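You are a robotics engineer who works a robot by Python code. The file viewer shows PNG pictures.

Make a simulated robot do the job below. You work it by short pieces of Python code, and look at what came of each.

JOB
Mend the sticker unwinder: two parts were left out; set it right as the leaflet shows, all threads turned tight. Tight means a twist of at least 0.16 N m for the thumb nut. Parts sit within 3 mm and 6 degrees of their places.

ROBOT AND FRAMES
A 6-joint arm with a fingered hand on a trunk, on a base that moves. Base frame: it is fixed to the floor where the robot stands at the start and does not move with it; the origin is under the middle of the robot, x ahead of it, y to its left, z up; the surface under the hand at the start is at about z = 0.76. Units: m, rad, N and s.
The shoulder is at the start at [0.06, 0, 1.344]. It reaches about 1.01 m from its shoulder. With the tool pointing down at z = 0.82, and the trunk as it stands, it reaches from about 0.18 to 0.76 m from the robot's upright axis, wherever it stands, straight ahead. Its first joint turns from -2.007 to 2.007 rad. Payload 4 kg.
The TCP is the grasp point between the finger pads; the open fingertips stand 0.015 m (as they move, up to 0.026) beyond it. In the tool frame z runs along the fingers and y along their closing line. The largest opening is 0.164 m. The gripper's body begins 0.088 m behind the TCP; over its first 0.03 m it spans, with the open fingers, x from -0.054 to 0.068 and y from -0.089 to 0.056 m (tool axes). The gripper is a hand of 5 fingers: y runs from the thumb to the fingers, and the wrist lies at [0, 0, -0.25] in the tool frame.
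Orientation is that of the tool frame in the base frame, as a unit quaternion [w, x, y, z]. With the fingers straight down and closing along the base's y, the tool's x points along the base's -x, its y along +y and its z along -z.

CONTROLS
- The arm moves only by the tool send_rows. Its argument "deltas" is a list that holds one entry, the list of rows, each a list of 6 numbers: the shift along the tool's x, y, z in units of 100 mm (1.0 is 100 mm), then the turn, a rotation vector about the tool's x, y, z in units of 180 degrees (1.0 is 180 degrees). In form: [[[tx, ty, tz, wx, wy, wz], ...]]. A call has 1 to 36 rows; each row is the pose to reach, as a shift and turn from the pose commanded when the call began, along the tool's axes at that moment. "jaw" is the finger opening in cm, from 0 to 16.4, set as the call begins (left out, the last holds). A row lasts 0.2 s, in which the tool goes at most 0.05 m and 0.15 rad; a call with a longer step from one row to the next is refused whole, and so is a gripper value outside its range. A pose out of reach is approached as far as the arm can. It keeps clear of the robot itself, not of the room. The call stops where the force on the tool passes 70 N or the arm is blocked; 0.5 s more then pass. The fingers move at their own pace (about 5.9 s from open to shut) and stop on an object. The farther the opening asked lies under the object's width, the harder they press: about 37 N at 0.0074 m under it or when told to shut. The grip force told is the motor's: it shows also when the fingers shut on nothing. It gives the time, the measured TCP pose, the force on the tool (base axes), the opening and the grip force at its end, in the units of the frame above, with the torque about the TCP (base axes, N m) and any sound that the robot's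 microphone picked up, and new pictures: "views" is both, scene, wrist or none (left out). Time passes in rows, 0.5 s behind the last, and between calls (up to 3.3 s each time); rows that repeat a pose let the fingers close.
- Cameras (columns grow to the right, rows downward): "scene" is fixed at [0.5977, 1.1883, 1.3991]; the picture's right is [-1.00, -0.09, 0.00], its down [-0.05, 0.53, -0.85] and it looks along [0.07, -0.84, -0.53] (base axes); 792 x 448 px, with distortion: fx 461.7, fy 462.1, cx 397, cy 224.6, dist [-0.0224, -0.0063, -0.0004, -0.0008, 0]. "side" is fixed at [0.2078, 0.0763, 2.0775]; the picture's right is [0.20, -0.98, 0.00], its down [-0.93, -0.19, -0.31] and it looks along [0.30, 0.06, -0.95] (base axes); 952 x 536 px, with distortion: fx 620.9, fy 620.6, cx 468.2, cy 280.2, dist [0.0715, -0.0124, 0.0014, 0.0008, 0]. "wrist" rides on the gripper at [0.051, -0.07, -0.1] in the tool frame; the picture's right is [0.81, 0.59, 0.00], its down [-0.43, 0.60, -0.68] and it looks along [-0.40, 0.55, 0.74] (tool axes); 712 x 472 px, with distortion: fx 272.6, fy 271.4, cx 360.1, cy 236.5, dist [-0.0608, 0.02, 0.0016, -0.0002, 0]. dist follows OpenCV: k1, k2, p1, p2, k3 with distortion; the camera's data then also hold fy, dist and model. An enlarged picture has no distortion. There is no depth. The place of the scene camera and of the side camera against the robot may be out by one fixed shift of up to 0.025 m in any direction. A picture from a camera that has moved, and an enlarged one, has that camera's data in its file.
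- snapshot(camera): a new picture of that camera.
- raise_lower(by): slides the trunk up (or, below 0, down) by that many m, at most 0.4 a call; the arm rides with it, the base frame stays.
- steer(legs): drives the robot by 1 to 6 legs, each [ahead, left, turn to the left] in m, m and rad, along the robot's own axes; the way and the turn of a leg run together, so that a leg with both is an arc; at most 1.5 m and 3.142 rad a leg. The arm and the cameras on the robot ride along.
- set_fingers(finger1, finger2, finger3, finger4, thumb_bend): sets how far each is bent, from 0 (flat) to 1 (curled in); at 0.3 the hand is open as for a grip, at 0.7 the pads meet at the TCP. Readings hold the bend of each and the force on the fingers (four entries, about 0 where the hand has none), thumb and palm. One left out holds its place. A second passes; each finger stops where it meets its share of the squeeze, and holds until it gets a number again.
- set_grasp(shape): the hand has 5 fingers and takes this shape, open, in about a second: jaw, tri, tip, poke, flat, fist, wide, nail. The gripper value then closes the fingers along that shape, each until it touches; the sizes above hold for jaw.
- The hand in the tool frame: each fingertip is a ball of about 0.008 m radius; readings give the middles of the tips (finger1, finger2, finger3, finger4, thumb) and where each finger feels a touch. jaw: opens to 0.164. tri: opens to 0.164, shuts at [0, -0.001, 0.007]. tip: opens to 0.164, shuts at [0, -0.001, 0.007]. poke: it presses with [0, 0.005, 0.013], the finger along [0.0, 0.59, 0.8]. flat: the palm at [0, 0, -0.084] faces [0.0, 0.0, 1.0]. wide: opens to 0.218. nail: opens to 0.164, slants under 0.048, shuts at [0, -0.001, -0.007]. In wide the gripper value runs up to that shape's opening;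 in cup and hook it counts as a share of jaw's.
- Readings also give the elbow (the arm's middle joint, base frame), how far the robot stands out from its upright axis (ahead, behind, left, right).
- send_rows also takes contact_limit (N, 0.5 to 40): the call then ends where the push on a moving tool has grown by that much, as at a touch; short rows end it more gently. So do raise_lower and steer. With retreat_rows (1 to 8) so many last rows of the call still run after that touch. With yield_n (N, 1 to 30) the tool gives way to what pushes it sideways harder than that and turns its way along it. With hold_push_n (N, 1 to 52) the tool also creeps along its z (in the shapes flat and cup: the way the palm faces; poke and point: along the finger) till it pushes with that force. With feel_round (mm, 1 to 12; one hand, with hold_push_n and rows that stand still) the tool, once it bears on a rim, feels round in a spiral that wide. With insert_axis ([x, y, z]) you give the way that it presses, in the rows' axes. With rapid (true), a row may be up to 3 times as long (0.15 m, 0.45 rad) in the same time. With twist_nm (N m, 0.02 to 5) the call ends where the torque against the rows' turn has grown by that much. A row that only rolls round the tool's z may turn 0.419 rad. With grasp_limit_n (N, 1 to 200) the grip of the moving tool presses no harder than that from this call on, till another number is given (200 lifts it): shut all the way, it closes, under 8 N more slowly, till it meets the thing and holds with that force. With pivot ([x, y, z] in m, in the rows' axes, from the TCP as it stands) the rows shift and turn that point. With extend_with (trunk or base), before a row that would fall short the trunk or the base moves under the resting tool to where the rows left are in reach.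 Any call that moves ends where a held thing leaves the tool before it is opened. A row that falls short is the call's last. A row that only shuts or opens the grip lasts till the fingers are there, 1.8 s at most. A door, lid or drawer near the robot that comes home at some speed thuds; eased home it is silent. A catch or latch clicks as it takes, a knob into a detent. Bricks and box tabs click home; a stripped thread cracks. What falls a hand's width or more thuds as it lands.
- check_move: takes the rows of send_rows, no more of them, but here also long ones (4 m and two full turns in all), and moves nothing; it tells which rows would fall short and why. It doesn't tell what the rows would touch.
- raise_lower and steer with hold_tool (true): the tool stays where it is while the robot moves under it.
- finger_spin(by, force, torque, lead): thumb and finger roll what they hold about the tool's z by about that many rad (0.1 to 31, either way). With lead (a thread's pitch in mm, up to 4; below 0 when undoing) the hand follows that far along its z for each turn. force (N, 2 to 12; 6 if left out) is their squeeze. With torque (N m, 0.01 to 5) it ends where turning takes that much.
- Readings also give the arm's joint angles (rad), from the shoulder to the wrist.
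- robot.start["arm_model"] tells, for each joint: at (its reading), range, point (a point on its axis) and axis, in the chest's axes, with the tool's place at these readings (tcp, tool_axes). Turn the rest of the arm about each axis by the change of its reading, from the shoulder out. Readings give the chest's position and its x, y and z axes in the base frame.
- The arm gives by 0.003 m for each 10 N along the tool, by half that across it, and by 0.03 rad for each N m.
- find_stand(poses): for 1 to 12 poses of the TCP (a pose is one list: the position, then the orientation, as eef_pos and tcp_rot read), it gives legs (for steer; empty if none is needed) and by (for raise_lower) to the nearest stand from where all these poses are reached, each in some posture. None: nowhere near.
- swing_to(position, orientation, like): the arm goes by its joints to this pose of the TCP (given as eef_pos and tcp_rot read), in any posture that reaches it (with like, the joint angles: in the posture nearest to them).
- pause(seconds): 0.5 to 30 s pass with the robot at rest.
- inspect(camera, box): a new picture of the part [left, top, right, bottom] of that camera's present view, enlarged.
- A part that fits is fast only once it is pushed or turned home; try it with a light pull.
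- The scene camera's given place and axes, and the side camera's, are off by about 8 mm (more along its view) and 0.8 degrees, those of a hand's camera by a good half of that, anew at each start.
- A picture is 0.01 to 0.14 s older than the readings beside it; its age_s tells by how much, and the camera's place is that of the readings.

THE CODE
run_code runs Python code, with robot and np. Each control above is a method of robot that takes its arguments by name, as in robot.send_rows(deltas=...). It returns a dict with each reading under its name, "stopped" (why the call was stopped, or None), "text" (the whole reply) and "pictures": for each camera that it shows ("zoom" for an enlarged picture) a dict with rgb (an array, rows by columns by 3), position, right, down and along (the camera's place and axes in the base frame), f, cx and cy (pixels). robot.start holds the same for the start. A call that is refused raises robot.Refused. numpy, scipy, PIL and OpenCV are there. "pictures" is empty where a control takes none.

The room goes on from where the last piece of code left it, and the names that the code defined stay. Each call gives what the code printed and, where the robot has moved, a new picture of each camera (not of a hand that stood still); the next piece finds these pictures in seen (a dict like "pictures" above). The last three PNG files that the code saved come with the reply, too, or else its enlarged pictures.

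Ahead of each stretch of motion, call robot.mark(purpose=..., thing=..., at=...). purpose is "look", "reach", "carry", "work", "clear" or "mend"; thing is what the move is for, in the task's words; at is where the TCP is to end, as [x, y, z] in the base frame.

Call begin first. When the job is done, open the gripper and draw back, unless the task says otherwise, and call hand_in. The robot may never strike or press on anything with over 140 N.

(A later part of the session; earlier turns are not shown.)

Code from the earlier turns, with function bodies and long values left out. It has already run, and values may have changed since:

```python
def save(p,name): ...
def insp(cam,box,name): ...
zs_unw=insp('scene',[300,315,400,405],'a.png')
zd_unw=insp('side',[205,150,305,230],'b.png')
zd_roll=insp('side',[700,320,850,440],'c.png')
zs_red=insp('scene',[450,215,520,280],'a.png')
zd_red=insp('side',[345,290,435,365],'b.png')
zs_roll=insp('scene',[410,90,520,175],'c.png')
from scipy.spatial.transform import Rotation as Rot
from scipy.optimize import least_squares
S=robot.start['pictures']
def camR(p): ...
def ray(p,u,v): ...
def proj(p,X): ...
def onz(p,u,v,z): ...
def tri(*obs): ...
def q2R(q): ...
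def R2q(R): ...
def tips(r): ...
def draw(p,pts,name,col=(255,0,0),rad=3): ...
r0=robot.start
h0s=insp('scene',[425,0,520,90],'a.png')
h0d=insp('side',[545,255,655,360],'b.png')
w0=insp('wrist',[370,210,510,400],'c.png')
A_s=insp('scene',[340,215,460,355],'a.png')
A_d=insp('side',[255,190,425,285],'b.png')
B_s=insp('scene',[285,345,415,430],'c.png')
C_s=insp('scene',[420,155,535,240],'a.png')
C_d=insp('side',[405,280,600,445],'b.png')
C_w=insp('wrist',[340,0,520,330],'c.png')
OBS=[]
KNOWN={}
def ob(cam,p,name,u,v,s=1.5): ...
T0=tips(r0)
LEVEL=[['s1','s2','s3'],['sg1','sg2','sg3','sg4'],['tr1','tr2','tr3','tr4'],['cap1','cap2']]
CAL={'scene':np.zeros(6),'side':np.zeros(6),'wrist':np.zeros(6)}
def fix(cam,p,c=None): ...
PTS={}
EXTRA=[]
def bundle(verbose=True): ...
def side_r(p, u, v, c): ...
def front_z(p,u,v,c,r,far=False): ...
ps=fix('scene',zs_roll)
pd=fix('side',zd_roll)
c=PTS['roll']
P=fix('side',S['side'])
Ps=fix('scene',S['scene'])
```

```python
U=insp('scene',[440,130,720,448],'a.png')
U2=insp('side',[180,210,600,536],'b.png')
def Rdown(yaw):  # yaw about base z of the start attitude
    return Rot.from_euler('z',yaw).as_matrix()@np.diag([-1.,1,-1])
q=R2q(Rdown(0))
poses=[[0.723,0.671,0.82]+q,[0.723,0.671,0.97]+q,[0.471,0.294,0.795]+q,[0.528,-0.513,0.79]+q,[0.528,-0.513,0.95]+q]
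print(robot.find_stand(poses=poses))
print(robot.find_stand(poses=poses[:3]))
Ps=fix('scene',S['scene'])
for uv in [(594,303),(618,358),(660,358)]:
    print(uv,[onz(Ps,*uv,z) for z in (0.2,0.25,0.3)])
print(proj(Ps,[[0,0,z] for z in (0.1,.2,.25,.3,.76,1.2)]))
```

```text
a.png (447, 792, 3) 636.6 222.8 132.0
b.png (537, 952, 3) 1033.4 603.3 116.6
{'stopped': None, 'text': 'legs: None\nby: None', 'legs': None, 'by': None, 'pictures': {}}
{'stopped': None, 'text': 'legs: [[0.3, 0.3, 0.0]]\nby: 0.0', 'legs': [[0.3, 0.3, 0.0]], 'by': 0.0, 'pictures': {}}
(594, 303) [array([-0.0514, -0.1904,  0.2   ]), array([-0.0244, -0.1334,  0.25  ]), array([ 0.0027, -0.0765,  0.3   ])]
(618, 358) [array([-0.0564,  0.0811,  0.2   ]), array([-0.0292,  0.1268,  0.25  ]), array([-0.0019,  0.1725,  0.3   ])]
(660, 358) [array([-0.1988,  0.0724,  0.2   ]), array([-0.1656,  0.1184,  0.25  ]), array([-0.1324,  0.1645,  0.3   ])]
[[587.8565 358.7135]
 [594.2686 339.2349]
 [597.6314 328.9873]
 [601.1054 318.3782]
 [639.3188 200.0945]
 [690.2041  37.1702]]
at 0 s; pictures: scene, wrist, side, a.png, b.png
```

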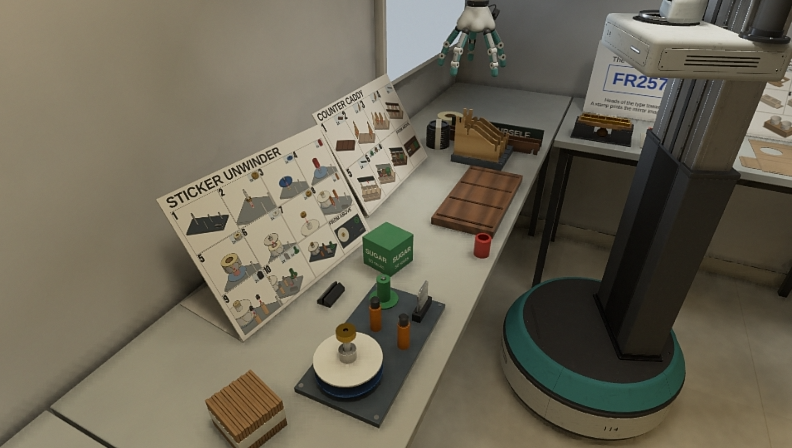

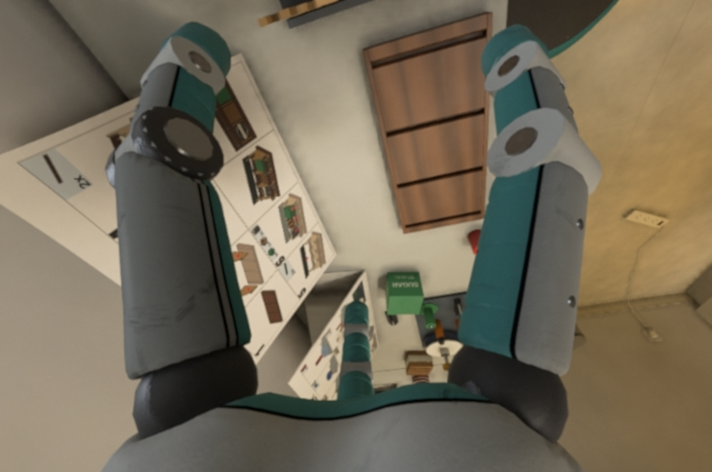

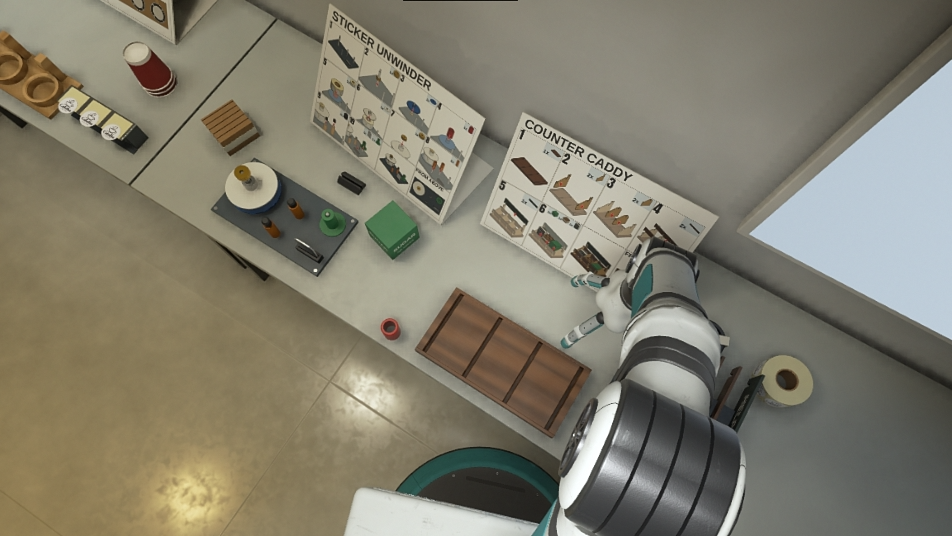

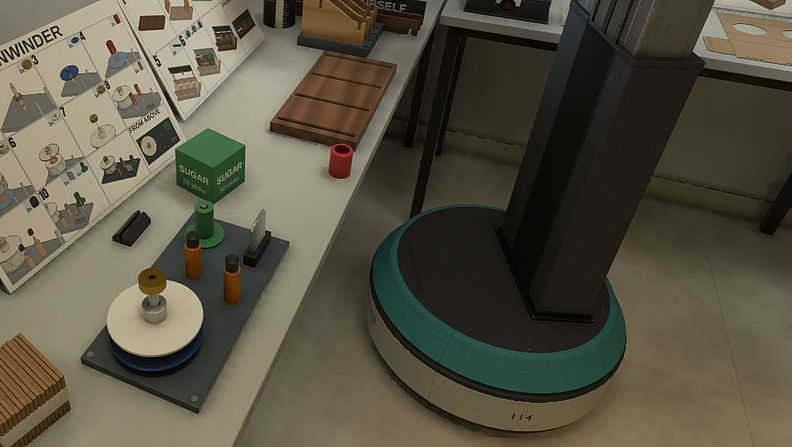

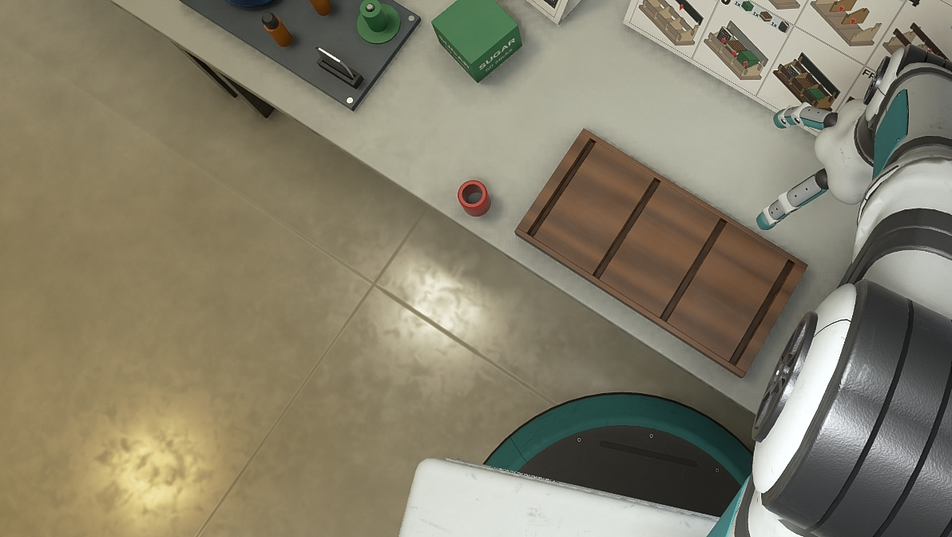

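```python
nut0_s=insp('scene',[330,318,362,350],'a.png')
robot.mark(purpose='reach',thing='thumb nut',at=[0.723,0.671,0.885])
r=robot.steer(legs=[[0.17,0.48,0.0]])
print(r['text'])
```

```text
a.png (447, 792, 3) 6427.7 1107.1 -1300.8
time_s: 3.1
eef_pos: [0.6578, 0.381, 1.1014]
tcp_rot: [-0.001, -0.005, 1.0, 0.0]
ft_force: [-0.7, 0.1, -0.1]
wrist_torque: [-0.01, 0.0, 0.01]
width: 0.1641
gripper_force: 0.2
shape: jaw
bend: [0.3, 0.3, 0.3, 0.3, 0.3]
finger forces: [0.1, 0.1, 0.0, 0.0, 0.0, 0.0]
fingertips: [[0.0853, -0.0285, 0.007], [0.0534, 0.073, 0.0069], [-0.0533, 0.0733, 0.0069], [-0.085, -0.0286, 0.0076], [0.0005, -0.0903, 0.0064]]
joint angles: [0.253, 0.407, 0.0, 2.096, -0.002, 0.641, -1.822]
elbow: [0.3908, 0.4486, 1.6536]
trunk travel left (down, up): [-0.872, 0.118]
robot x, y, heading: [0.161, 0.4896, 0.009]
stands out: [0.591, 0.337, 0.308, 0.308]
chest position: [0.1633, 0.4892, 1.3438]
chest axes: [[1.0, 0.0098, -0.001], [-0.0098, 1.0, 0.0003], [0.001, -0.0003, 1.0]]
at 3 s; pictures: scene, wrist, side, a.png
```

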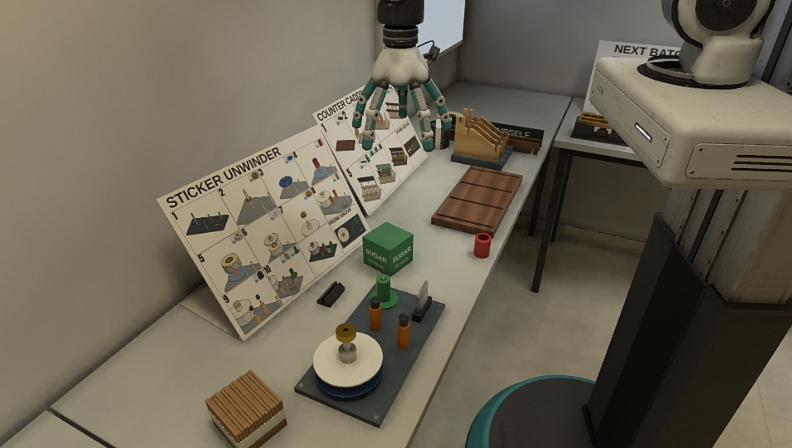

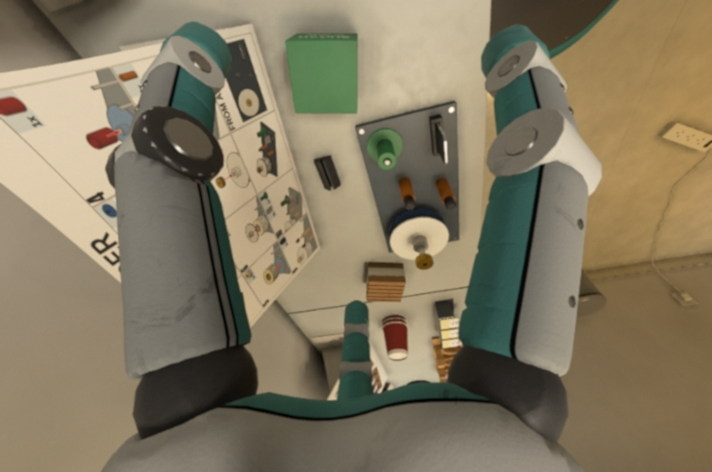

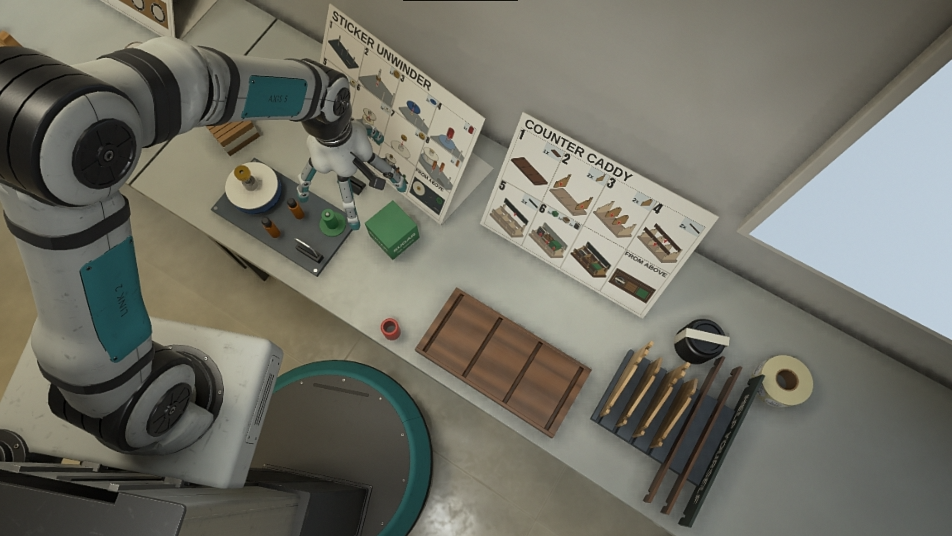

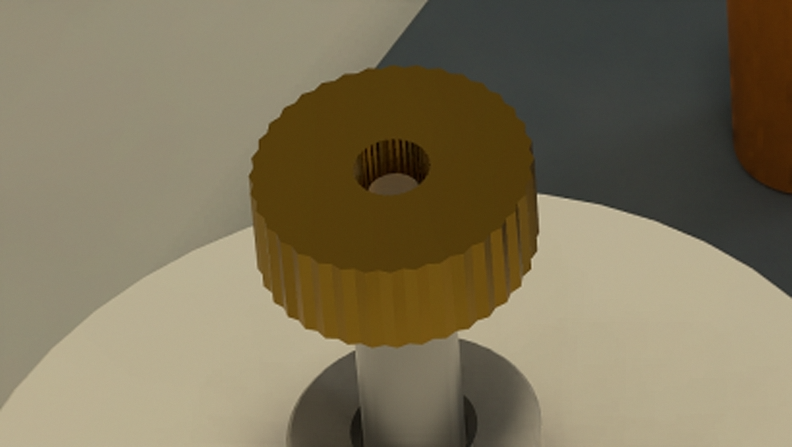

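```python
r1=r
h1s=insp('scene',[345,70,460,160],'a.png'); draw(fix('scene',h1s),tips(r1),'a.png')
h1d=insp('side',[290,150,420,240],'b.png'); draw(fix('side',h1d),tips(r1),'b.png')
w1=insp('wrist',[270,20,480,310],'c.png')
print({n:proj(fix('wrist',w1),PTS[n])[0].round(1) for n in ['nut','pin','s3','cap1','cap2','sg1','sg2','sg3','sg4']})
print(proj(fix('scene',h1s),tips(r1)),proj(fix('side',h1d),tips(r1)))
```

```text
a.png (447, 792, 3) 2284.6 368.4 766.4
b.png (537, 952, 3) 3706.5 1148.6 775.7
c.png (475, 712, 3) 428.4 331.2 357.1
{'nut': array([429.4, 395.1]), 'pin': array([369.1, 231.3]), 's3': array([473.5, 143.6]), 'cap1': array([405. , 301.6]), 'cap2': array([471.8, 302.6]), 'sg1': array([220. , 148.4]), 'sg2': array([200.4,  21.9]), 'sg3': array([318.7,  22.3]), 'sg4': array([320.1, 149.2])}
[[612.3004 281.2103]
 [526.1994 385.8329]
 [216.6296 379.3613]
 [166.6423 273.9756]
 [397.8622 220.5799]] [[449.4956 442.7317]
 [138.5046 281.0412]
 [235.2237 -37.2791]
 [591.2192 -69.6865]
 [726.1516 216.8367]]
at 3 s; pictures: a.png, b.png, c.png
```

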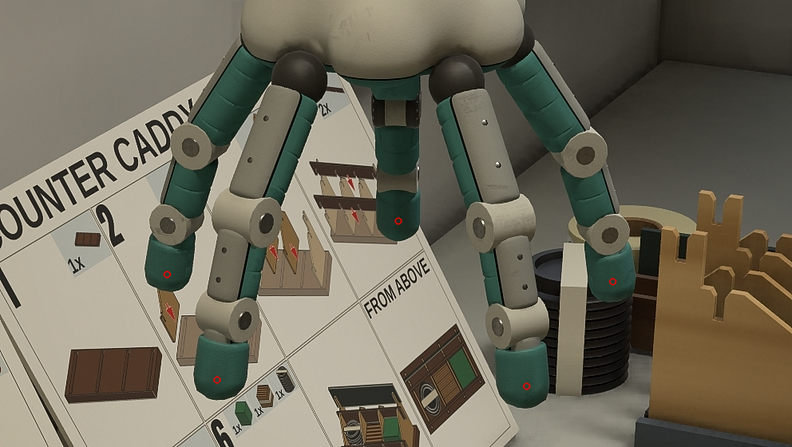

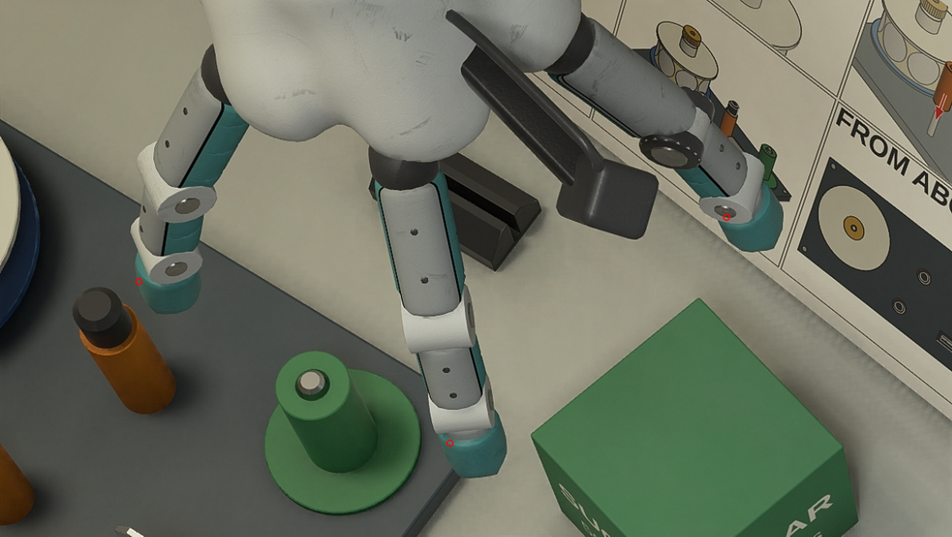

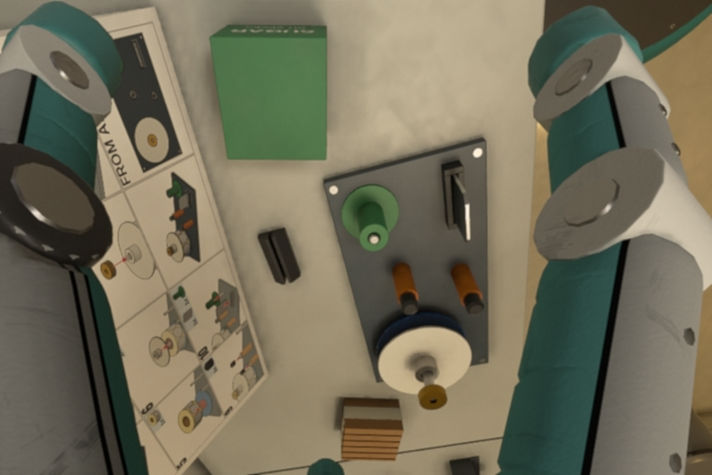

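```python
D_d=insp('side',[640,300,830,450],'a.png')
E_d=insp('side',[120,80,300,230],'b.png')
E_s=insp('scene',[190,350,420,448],'c.png')
```

```text
a.png (537, 952, 3) 2241.5 -468.7 -69.1
b.png (537, 952, 3) 2240.3 1392.4 715.3
c.png (447, 792, 3) 1574.2 712.8 -347.2
at 3 s; pictures: a.png, b.png, c.png
```

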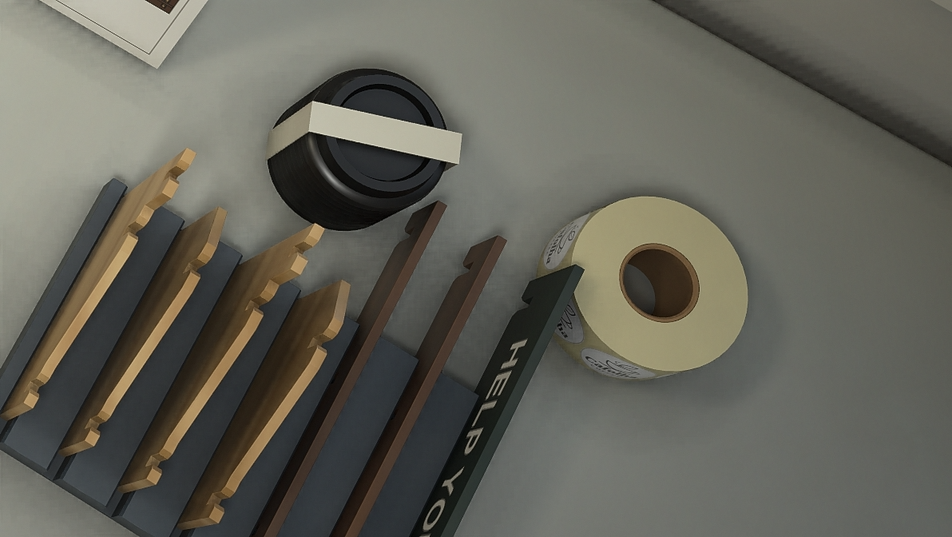

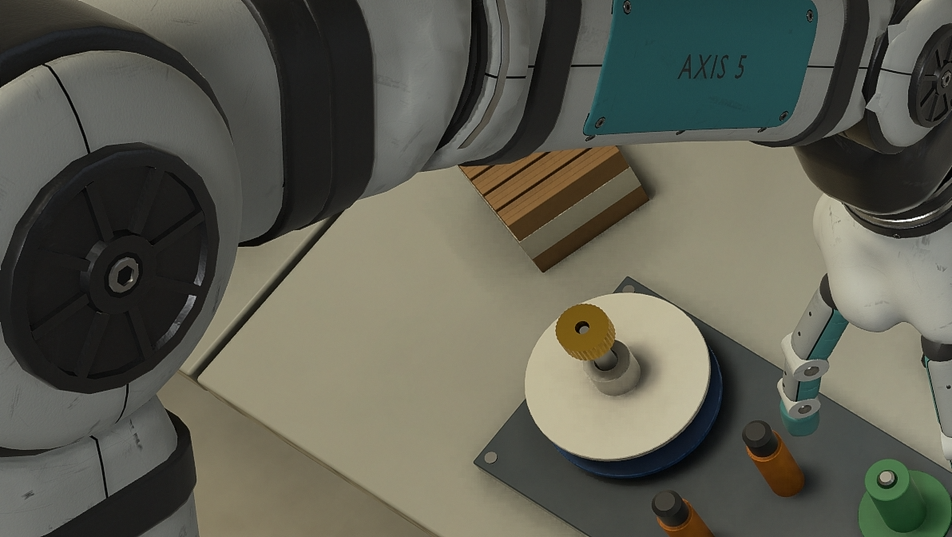

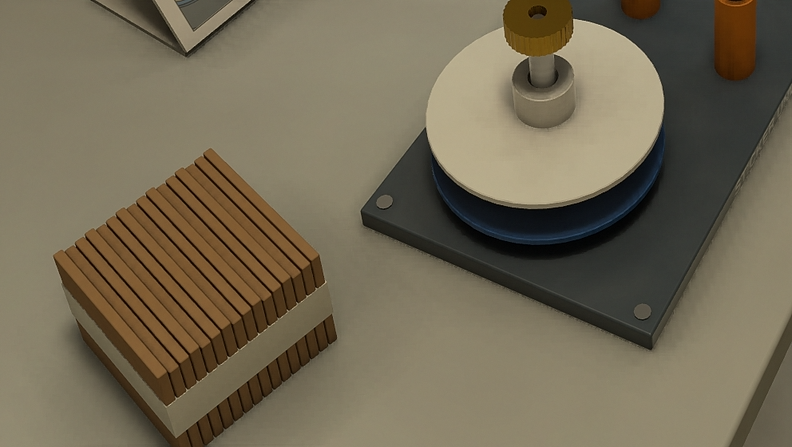

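```python
T1=tips(r1)
for i,(u,v) in enumerate([(610,282),(522,386),(220,378),(168,272),(398,222)]):
    KNOWN[f't1_{i}']=T1[i]; ob('scene',h1s,f't1_{i}',u,v,3)
ob('side',h1d,'t1_0',475,446,4); ob('side',h1d,'t1_1',169,284,4); ob('side',h1d,'t1_4',753,222,4)
for n,uv in dict(nut=(433,398.5),pin=(373.5,238),s3=(477,152.5),cap1=(409,308),cap2=(475,308),sg1=(227,158),sg2=(210,37),sg3=(327,38),sg4=(326,159),s2=(483,360),s4=(333.5,190)).items(): ob('wrist',w1,n,*uv,1)
ob('side',A_d,'s4',544,175.5); LEVEL[0].append('s4')
bundle()
```

```text
{'scene': array([-0.0006,  0.0123,  0.0191, -0.0146,  0.0058,  0.0054]), 'side': array([-0.0067, -0.0009,  0.0196, -0.0063,  0.0018, -0.0035]), 'wrist': array([-0.0001,  0.    , -0.0085, -0.0064,  0.0068, -0.0082])} cost 17.469112938954282
cap1 [0.6896 0.571  0.8463] [0.0012 0.0015 0.0013]
cap2 [0.6337 0.6112 0.8463] [0.0011 0.0015 0.0013]
nut [0.7218 0.6819 0.8763] [0.0011 0.0016 0.0014]
pin [0.6828 0.491  0.8298] [0.0011 0.0014 0.0013]
red [0.4681 0.299  0.8072] [0.0011 0.0012 0.0014]
roll [ 0.5306 -0.5234  0.8062] [0.0018 0.0036 0.0033]
s1 [0.799  0.713  0.7719] [0.0015 0.0019 0.0017]
s2 [0.6656 0.7628 0.7719] [0.0013 0.0019 0.0017]
s3 [0.5669 0.4988 0.7719] [0.0012 0.0014 0.0016]
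s4 [0.7002 0.449  0.7719] [0.0014 0.0014 0.0017]
sg1 [0.7441 0.3572 0.8338] [0.0012 0.0013 0.0011]
sg2 [0.6967 0.2913 0.8338] [0.0011 0.0013 0.0011]
sg3 [0.63   0.3382 0.8338] [0.001  0.0013 0.0011]
sg4 [0.6773 0.4046 0.8338] [0.0011 0.0013 0.0011]
tr1 [0.5906 0.1796 0.7825] [0.0013 0.0016 0.0012]
tr2 [0.4366 0.2378 0.7825] [0.0013 0.0014 0.0012]
tr3 [ 0.3176 -0.0802  0.7825] [0.0013 0.0015 0.0013]
tr4 [ 0.4711 -0.1391  0.7825] [0.0014 0.0016 0.0013]
at 3 s; pictures: none, as the robot has not moved
```

```python
import inspect as _i
LAST={'r':r1}
def pose(r=None):
    r=r or LAST['r']; return np.array(r['eef_pos'],float),q2R(r['tcp_rot'])
def yaw_of(R): return np.degrees(np.arctan2(-R[0,1],R[1,1]))
def show(r):
    LAST['r']=r; p,R=pose(r)
    print('t',r['time_s'],'stopped',r['stopped'],'pos',p,'yaw %.1f'%yaw_of(R),'z-axis',R[:,2],'F',r['ft_force'],'T',r['wrist_torque'],'w',r['width'],'gf',r['gripper_force'])
    print('  ff',r['finger forces'],'bend',r['bend'],'j',r['joint angles']); print('  tips',np.array(r['fingertips']).tolist())
    known=('time_s','eef_pos','tcp_rot','ft_force','wrist_torque','width','gripper_force','shape','bend','finger forces','fingertips','joint angles','elbow','trunk travel','robot x','stands out','chest ')
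    for l in r['text'].split('\n'):
        if not l.startswith(known): print('  >',l)
    return r
def to_rows(poses):
    p0,R0=pose(); return [[float(x) for x in np.r_[R0.T@(p-p0)*10,Rot.from_matrix(R0.T@R).as_rotvec()/np.pi]] for p,R in poses]
def path(wps,R1=None,step=0.04,astep=0.12,blend=0.04,nmin=2,turn=(0,1)):
    p0,R0=pose(); R1=R0 if R1 is None else R1
    W=[p0]+[np.array(w,float) for w in wps]; pts=[W[0]]
    for a,b,c in zip(W[:-2],W[1:-1],W[2:]):
        la,lc=np.linalg.norm(b-a),np.linalg.norm(c-b); da=min(blend,la*.5); dc=min(blend,lc*.5)
        s,e=b+(a-b)/la*da,b+(c-b)/lc*dc
        pts+=[(1-t)**2*s+2*t*(1-t)*b+t*t*e for t in np.linspace(0,1,15)]
    pts=np.array(pts+[W[-1]]); L=np.r_[0,np.cumsum(np.linalg.norm(np.diff(pts,axis=0),axis=1)+1e-12)]
    rv=Rot.from_matrix(R0.T@R1).as_rotvec()
    n=int(max(nmin,np.ceil(1.25*L[-1]/step),np.ceil(1.25*np.linalg.norm(rv)/astep/(turn[1]-turn[0]))))
    tt=np.linspace(0,1,401); v=np.minimum(1,np.minimum(tt,1-tt)/0.2); s=np.r_[0,np.cumsum((v[1:]+v[:-1])/2)]; s/=s[-1]
    out=[]
    for k in range(1,n+1):
        u=np.interp(k/n,tt,s); w=np.clip((u-turn[0])/(turn[1]-turn[0]),0,1)
        out.append((np.array([np.interp(u*L[-1],L,pts[:,i]) for i in range(3)]),R0@Rot.from_rotvec(rv*w).as_matrix()))
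    return out
def go(wps,yaw=None,step=0.04,astep=0.12,blend=0.04,nmin=2,turn=(0,1),**kw):
    R1=None if yaw is None else Rdown(np.radians(yaw))
    rows=to_rows(path(wps,R1,step,astep,blend,nmin,turn)); assert len(rows)<=36,len(rows)
    return show(robot.send_rows(deltas=[rows],**kw))
def chk(wps,yaw=None,**kw):
    R1=None if yaw is None else Rdown(np.radians(yaw))
    rows=to_rows(path(wps,R1,**kw)); print(len(rows),robot.check_move(deltas=[rows])['text'])
chk([[0.722,0.682,1.0],[0.722,0.682,0.925]],-68)
robot.mark(purpose='reach',thing='thumb nut',at=[0.722,0.682,0.885])
show(robot.set_grasp(shape='tip'))
r2=go([[0.722,0.682,0.99],[0.722,0.682,0.925]],-68,nmin=18,jaw=5.0)
```

```text
13 every row is in reach
fingertips at the last pose, as now bent (base frame): [[0.664, 0.751, 0.918], [0.77, 0.759, 0.918], [0.81, 0.66, 0.918], [0.728, 0.593, 0.918], [0.639, 0.649, 0.918]]
t 4.0 stopped None pos [0.6587 0.3828 1.1014] yaw 0.7 z-axis [-0.002 -0.    -1.   ] F [-0.5, 0.4, -0.3] T [-0.01, 0.03, -0.01] w 0.1641 gf 0.0
  ff [0.0, 0.0, 0.0, 0.0, 0.0, 0.1] bend [0.1, 0.3, 0.3, 0.1, 0.22] j [0.253, 0.407, 0.0, 2.094, -0.002, 0.641, -1.822]
  tips [[0.1087, -0.0349, -0.0068], [0.0534, 0.073, 0.0069], [-0.0533, 0.0733, 0.0069], [-0.1079, -0.0348, -0.007], [0.0005, -0.0903, 0.0064]]
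t 8.8 stopped None pos [0.722  0.681  0.9261] yaw -68.0 z-axis [-0.0006 -0.0044 -1.    ] F [0.0, -0.7, -0.4] T [-0.04, -0.03, -0.02] w 0.0501 gf 0.0
  ff [0.0, 0.0, 0.0, 0.0, 0.1, 0.1] bend [0.0, 0.58, 0.58, 0.08, 0.58] j [-0.354, 0.949, 0.0, 1.707, -0.009, 0.485, -0.014]
  tips [[0.1124, -0.0371, -0.0111], [0.0191, 0.0267, 0.0068], [-0.0194, 0.0271, 0.006], [-0.1095, -0.0346, -0.0068], [-0.0005, -0.0327, 0.0053]]
  > joints allow a turn about the tool's z of: [2.967, -2.967]
at 9 s; pictures: scene, wrist, side
```

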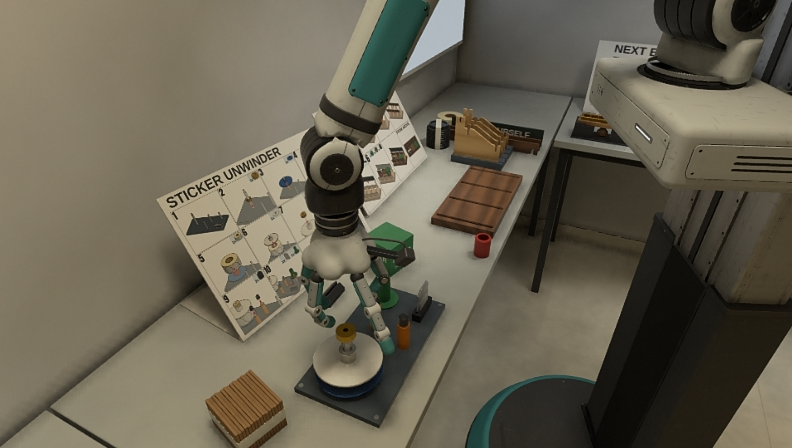

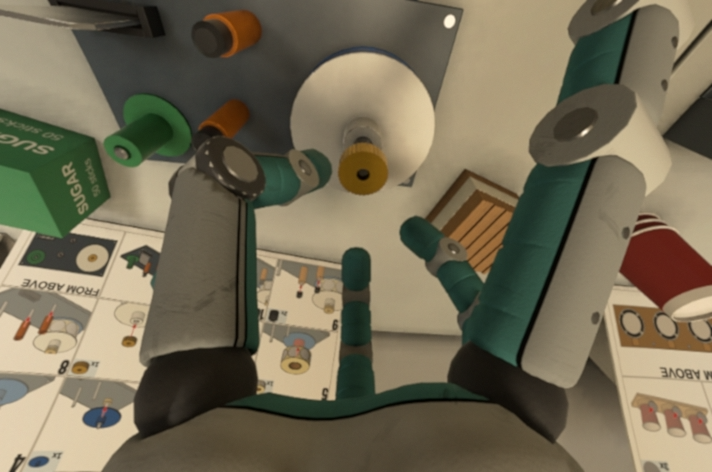

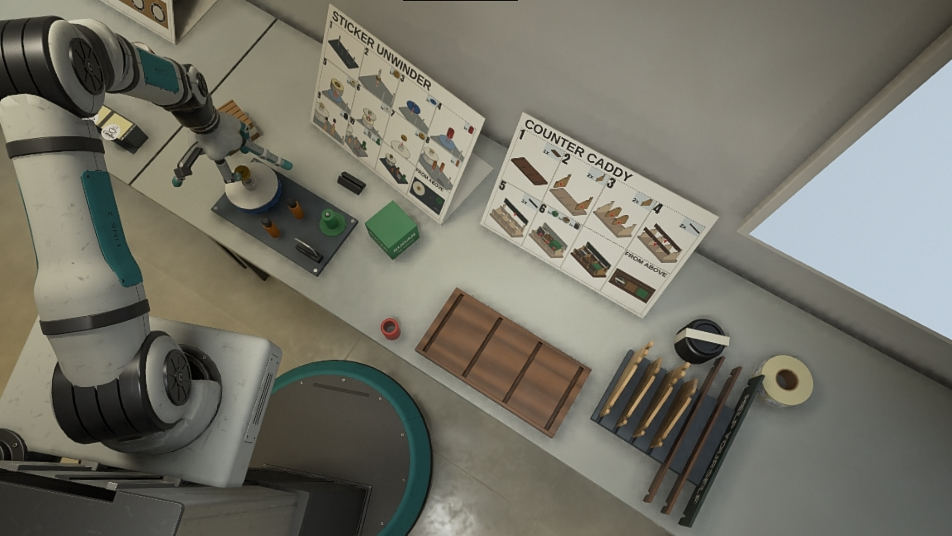

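```python
h2s=insp('scene',[295,280,410,370],'a.png'); draw(fix('scene',h2s),tips(r2),'a.png')
h2d=insp('side',[165,130,305,205],'b.png'); draw(fix('side',h2d),tips(r2),'b.png')
w2=insp('wrist',[80,0,500,290],'c.png'); draw(fix('wrist',w2),tips(r2),'c.png')
print({n:proj(fix('wrist',w2),PTS[n])[0].round(1) for n in ['nut','pin','s2','cap2','sg1','sg4']})
print(proj(fix('scene',h2s),tips(r2)),proj(fix('side',h2d),tips(r2)),proj(fix('wrist',w2),tips(r2)))
```

```text
a.png (447, 792, 3) 2284.6 616.6 -274.3
b.png (537, 952, 3) 4326.2 2080.7 1046.9
c.png (475, 712, 3) 424.0 470.0 388.1
{'nut': array([469.7, 291.5]), 'pin': array([ 86.2, 253.6]), 's2': array([608.4,  43.4]), 'cap2': array([220.8,  75.1]), 'sg1': array([-10.7, 388.4]), 'sg4': array([-64. , 282.8])}
[[ 568.5887  344.6601]
 [ 280.5163  207.1903]
 [ 256.9214  121.6467]
 [ 383.5576 -111.2917]
 [ 455.0318  119.944 ]] [[ 76.2182 373.2724]
 [402.8198 164.857 ]
 [528.3643 142.5926]
 [829.4742 254.0043]
 [478.1011 325.031 ]] [[904.9546 -39.3824]
 [552.8861 380.5279]
 [466.6381 424.3373]
 [175.9162 452.7575]
 [401.4581 291.1786]]
at 9 s; pictures: a.png, b.png, c.png
```

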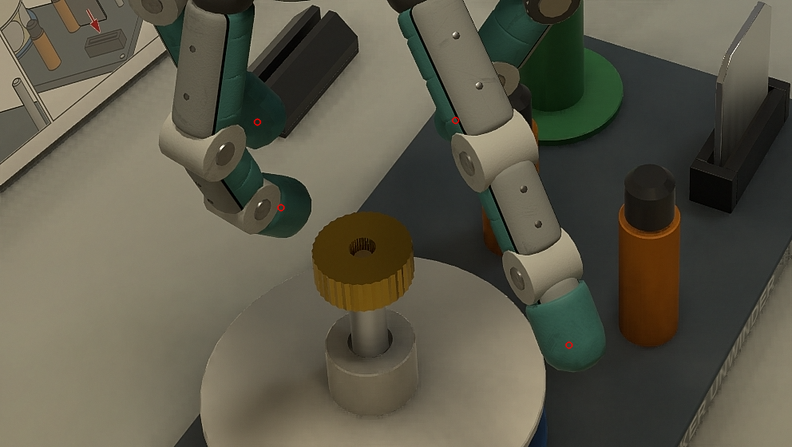

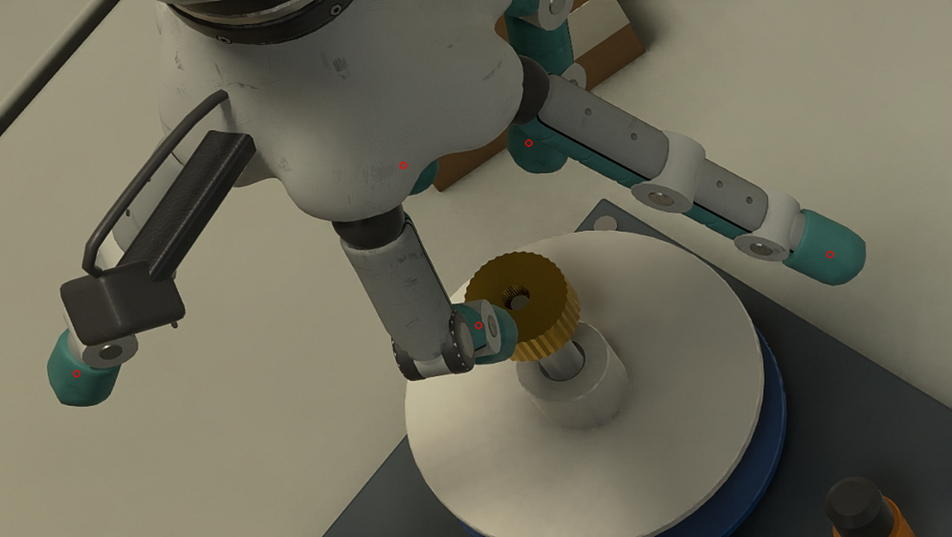

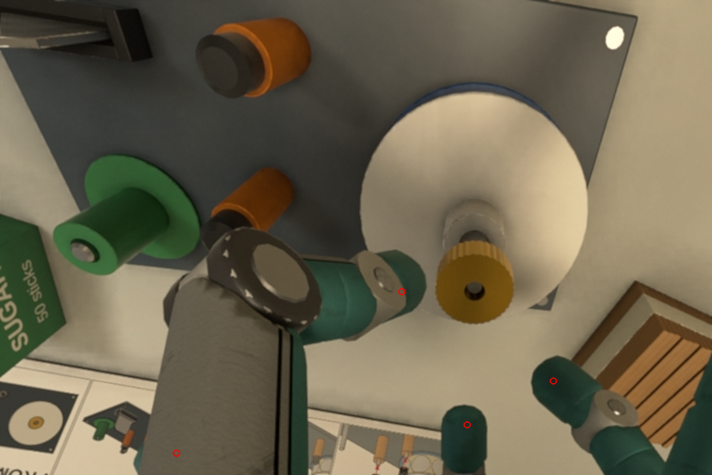

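```python
def bundle(verbose=True,only=None):
    names=sorted({o[2] for o in OBS}-set(KNOWN))
    # per-stop pose noise for the wrist pictures
    wk=sorted({tuple(np.round(o[1]['position'],4)) for o in OBS if o[0]=='wrist'}); nw=len(wk); B=21+6*nw
    x0=[np.zeros(B)]
    for n in names:
        x0.append(PTS[n] if n in PTS else tri(*[(fix(o[0],o[1]),o[3],o[4]) for o in OBS if o[2]==n])[0])
    x0=np.concatenate(x0)
    def un(x):
        cal={'scene':np.r_[camR(S['scene'])@x[0:3]+x[18:21],x[3:6]],'side':np.r_[camR(S['side'])@x[6:9]+x[18:21],x[9:12]],'wrist':x[12:18]}
        P=dict(KNOWN); P.update({n:x[B+3*i:B+3+3*i] for i,n in enumerate(names)}); return cal,P
    def res(x):
        cal,P=un(x); r=[]
        for cam,p,n,u,v,s in OBS:
            c=cal[cam]
            if cam=='wrist' and n not in KNOWN:
                k=wk.index(tuple(np.round(p['position'],4))); c=c+x[21+6*k:27+6*k]
            r+=list((proj(fix(cam,p,c),P[n])[0]-[u,v])/s)
        for g in LEVEL:
            z=np.array([P[n][2] for n in g]); r+=list((z-z.mean())/0.0003)
        for e in EXTRA: r+=list(np.atleast_1d(e(P)))
        r+=list(x[:B]/np.r_[[.006,.006,.015],[.009]*3,[.006,.006,.015],[.009]*3,[.003,.003,.008],[.006]*3,[.012]*3,([.0007]*3+[.002]*3)*nw])
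        return np.array(r)
    s=least_squares(res,x0,loss='soft_l1',x_scale=0.01,max_nfev=60); cal,P=un(s.x); CAL.update(cal); PTS.update(P)
    cov=np.linalg.inv(s.jac.T@s.jac); sd=np.sqrt(np.diag(cov))
    if verbose:
        print(cal,'cost',s.cost,s.x[21:B].reshape(-1,6))
        for i,n in enumerate(names):
            if only is None or n in only: print(n,P[n],sd[B+3*i:B+3+3*i])
        for i,o in enumerate(OBS):
            e=s.fun[2*i:2*i+2]
            if np.abs(e).max()>1.8: print('  res',o[0],o[2],e*o[5])
T2=tips(r2)
for i in range(5): KNOWN[f't2_{i}']=T2[i]
ob('scene',h2s,'t2_0',571,339,4); ob('scene',h2s,'t2_1',283,207,4); ob('scene',h2s,'t2_2',259,121,4)
ob('side',h2d,'t2_0',83,374,4); ob('side',h2d,'t2_3',835,253,4); ob('side',h2d,'t2_2',537,145,4); ob('side',h2d,'t2_4',487,332,5)
for n,uv in dict(nut=(474,290.5),pin=(82,251),s2=(614.5,37.5),cap2=(217,69),sg1=(-999,0)).items():
    if uv[0]>0: ob('wrist',w2,n,*uv,1)
ob('wrist',w2,'t2_1',555,380,2.5); ob('wrist',w2,'t2_2',464,425,2.5); ob('wrist',w2,'t2_4',398,283,4)
bundle()
```

```text
{'scene': array([-0.0008,  0.014 ,  0.0204, -0.0152,  0.0056,  0.0055]), 'side': array([-0.0067, -0.0064,  0.017 , -0.0046, -0.0034, -0.0033]), 'wrist': array([-0.0001,  0.0001, -0.0063, -0.008 ,  0.0091, -0.0067])} cost 19.34024338622277 [[ 0.      0.0001  0.0001 -0.0008  0.0006 -0.0004]
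 [-0.      0.0001 -0.0006  0.     -0.0001  0.0003]
 [-0.0001 -0.0002  0.0002  0.      0.0001 -0.0003]]
cap1 [0.6896 0.5727 0.847 ] [0.0008 0.0008 0.0009]
cap2 [0.6338 0.6125 0.8471] [0.0006 0.0007 0.0009]
nut [0.7219 0.6839 0.8772] [0.0006 0.0006 0.0009]
pin [0.6827 0.4928 0.8304] [0.0006 0.0007 0.0009]
red [0.4683 0.3006 0.8076] [0.0009 0.0008 0.0011]
roll [ 0.5307 -0.5184  0.8074] [0.0018 0.0031 0.0033]
s1 [0.799  0.7154 0.773 ] [0.0009 0.0008 0.001 ]
s2 [0.6656 0.7651 0.773 ] [0.0007 0.0008 0.001 ]
s3 [0.5669 0.5006 0.773 ] [0.0008 0.0007 0.001 ]
s4 [0.7    0.4509 0.773 ] [0.001  0.0008 0.0011]
sg1 [0.744  0.359  0.8343] [0.0008 0.0007 0.0008]
sg2 [0.6966 0.2932 0.8344] [0.0008 0.0007 0.0008]
sg3 [0.63   0.34   0.8344] [0.0008 0.0008 0.0008]
sg4 [0.6773 0.4063 0.8344] [0.0007 0.0007 0.0008]
tr1 [0.5907 0.1816 0.7831] [0.001  0.0011 0.001 ]
tr2 [0.4367 0.2395 0.7831] [0.001  0.0011 0.001 ]
tr3 [ 0.3182 -0.0778  0.7831] [0.0013 0.0012 0.001 ]
tr4 [ 0.4715 -0.1364  0.7831] [0.0013 0.0013 0.0011]
at 9 s; pictures: none, as the robot has not moved
```

```python
AX=np.array([0.7219,0.6839])
r3=go([[*AX,0.90],[*AX,0.879]],-68,step=0.015,jaw=4.2,views='none')
a=insp('scene',[315,305,385,360],'a.png')
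robot.mark(purpose='work',thing='thumb nut',at=[*map(float,AX),0.888])
r4=show(robot.finger_spin(by=-6.28,force=10,lead=-1.25))
b=insp('scene',[315,305,385,360],'b.png')
c=insp('wrist',[270,150,450,300],'c.png')
```

```text
t 10.0 stopped None pos [0.7196 0.6824 0.879 ] yaw -68.5 z-axis [-0.0061  0.0017 -1.    ] F [-0.2, -0.3, 0.3] T [0.01, -0.01, -0.04] w 0.042 gf 0.0
  ff [0.0, 0.0, 0.0, 0.0, 0.0, 0.0] bend [0.04, 0.6, 0.6, 0.09, 0.6] j [-0.358, 1.063, 0.0, 1.648, 0.009, 0.429, -0.019]
  tips [[0.1089, -0.035, -0.0079], [0.0164, 0.0236, 0.0077], [-0.0167, 0.0235, 0.007], [-0.1085, -0.0349, -0.0068], [-0.0001, -0.0279, 0.0061]]
  > joints allow a turn about the tool's z of: [2.967, -2.967]
a.png (447, 792, 3) 3730.9 776.4 -649.6
t 49.4 stopped None pos [0.7211 0.6848 0.8784] yaw -69.2 z-axis [-0.0043  0.0078 -1.    ] F [-0.2, -0.7, 1.0] T [0.04, -0.01, 0.02] w 0.0363 gf 0.1
  ff [0.0, 0.0, 0.0, 0.1, 0.1, 0.0] bend [0.09, 0.61, 0.61, 0.05, 0.61] j [-0.356, 1.065, 0.0, 1.639, 0.017, 0.436, -0.014]
  tips [[0.1088, -0.0346, -0.0071], [0.0153, 0.0208, 0.0075], [-0.0155, 0.021, 0.0074], [-0.1106, -0.0361, -0.0084], [0.0007, -0.0258, 0.0064]]
  > mean force: [-0.07, 0.76, 0.02]
  > fingers rolled: -6.283
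  > strokes: 5
b.png (447, 792, 3) 3730.9 776.4 -649.6
c.png (475, 712, 3) 848.9 356.1 274.4
at 49 s; pictures: scene, wrist, side, a.png, b.png, c.png
```

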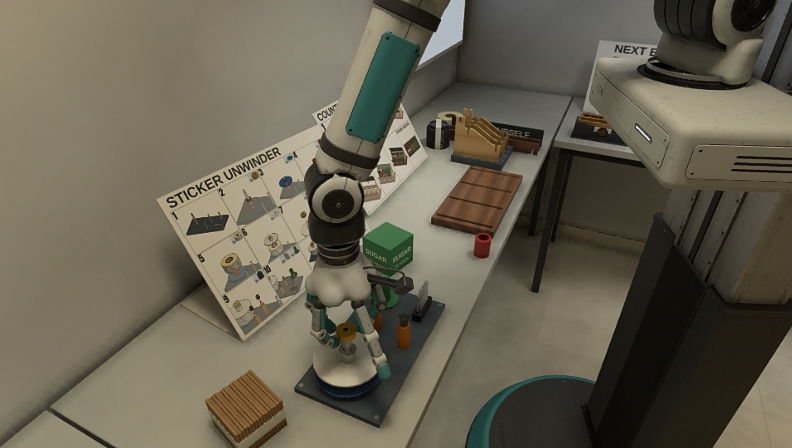

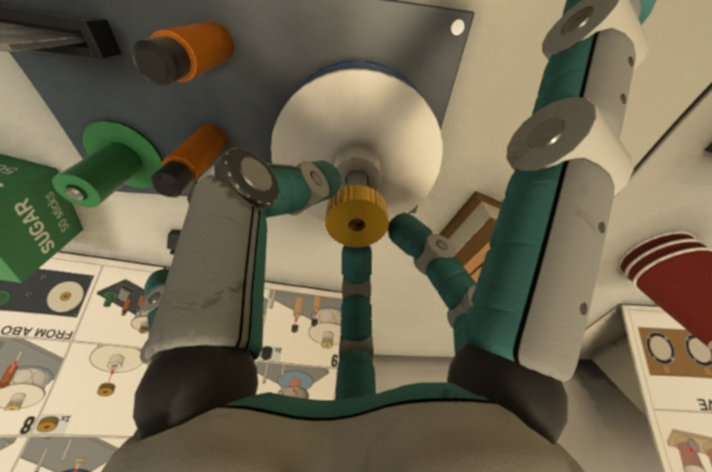

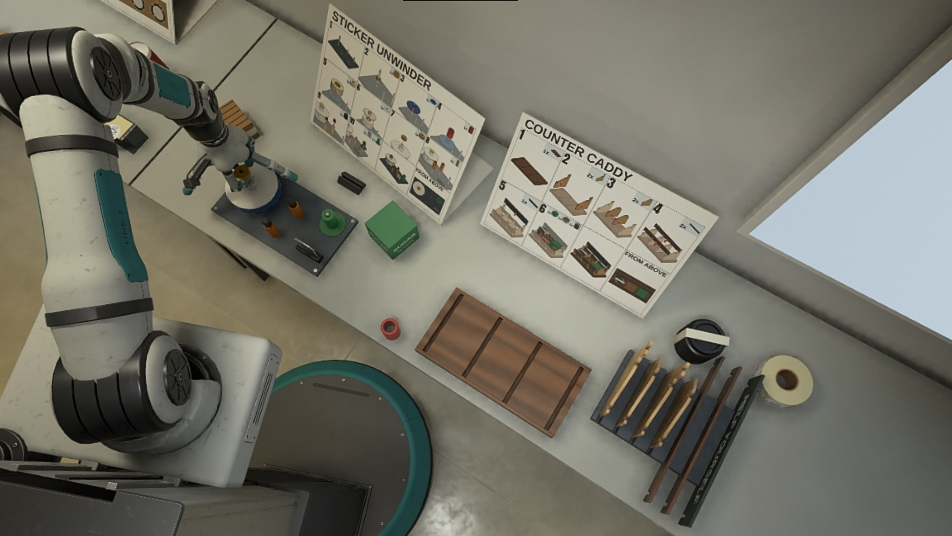

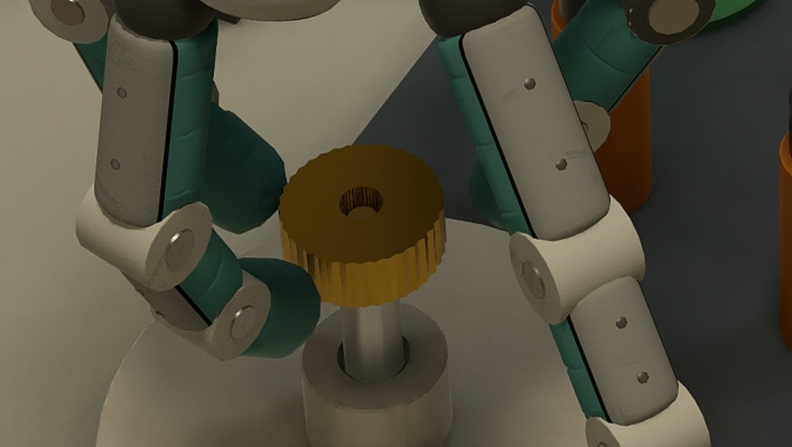

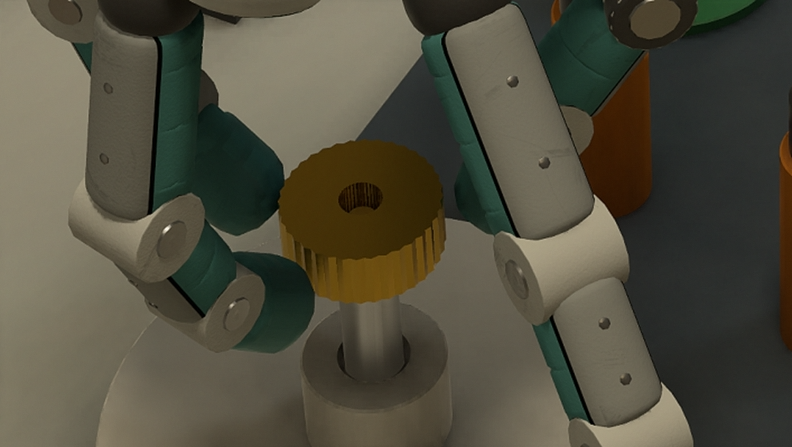

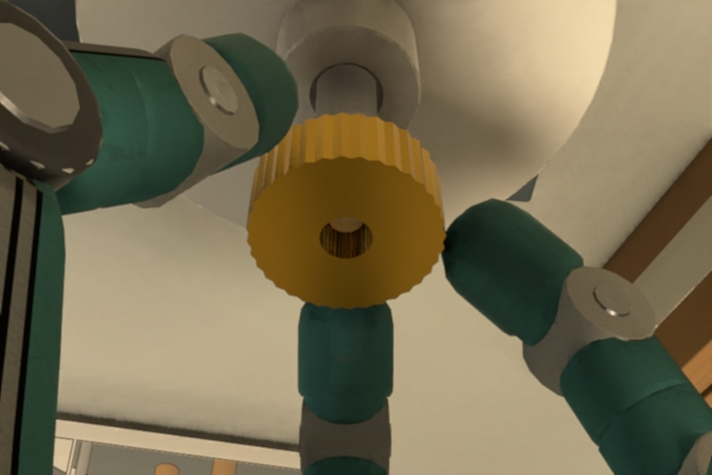

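```python
print(tri((fix('scene',b),360,198),(fix('wrist',c),346,237)))
r5=show(robot.finger_spin(by=-31,force=8,lead=-1.25))
b=insp('scene',[315,305,385,360],'b.png')
c=insp('wrist',[270,150,450,300],'c.png')
```

```text
(array([0.7222, 0.6844, 0.8792]), [0.0005, 0.0005])
t 118.7 stopped None pos [0.723  0.684  0.8837] yaw 81.6 z-axis [-0.0074 -0.0037 -1.    ] F [-0.3, -0.2, 0.3] T [-0.01, 0.02, 0.02] w 0.0374 gf 0.0
  ff [0.0, 0.0, 0.1, 0.0, 0.0, 0.0] bend [0.08, 0.61, 0.61, 0.0, 0.61] j [-0.36, 1.058, 0.0, 1.637, -0.002, 0.452, -2.623]
  tips [[0.1083, -0.036, -0.0066], [0.0149, 0.0222, 0.0072], [-0.0164, 0.0209, 0.007], [-0.1106, -0.0361, -0.0084], [0.001, -0.0272, 0.006]]
  > mean force: [-0.06, -0.02, -0.2]
  > fingers rolled: -18.326
  > strokes: 7
b.png (447, 792, 3) 3730.9 776.4 -649.6
c.png (475, 712, 3) 848.9 356.1 274.4
at 119 s; pictures: scene, wrist, side, b.png, c.png
```

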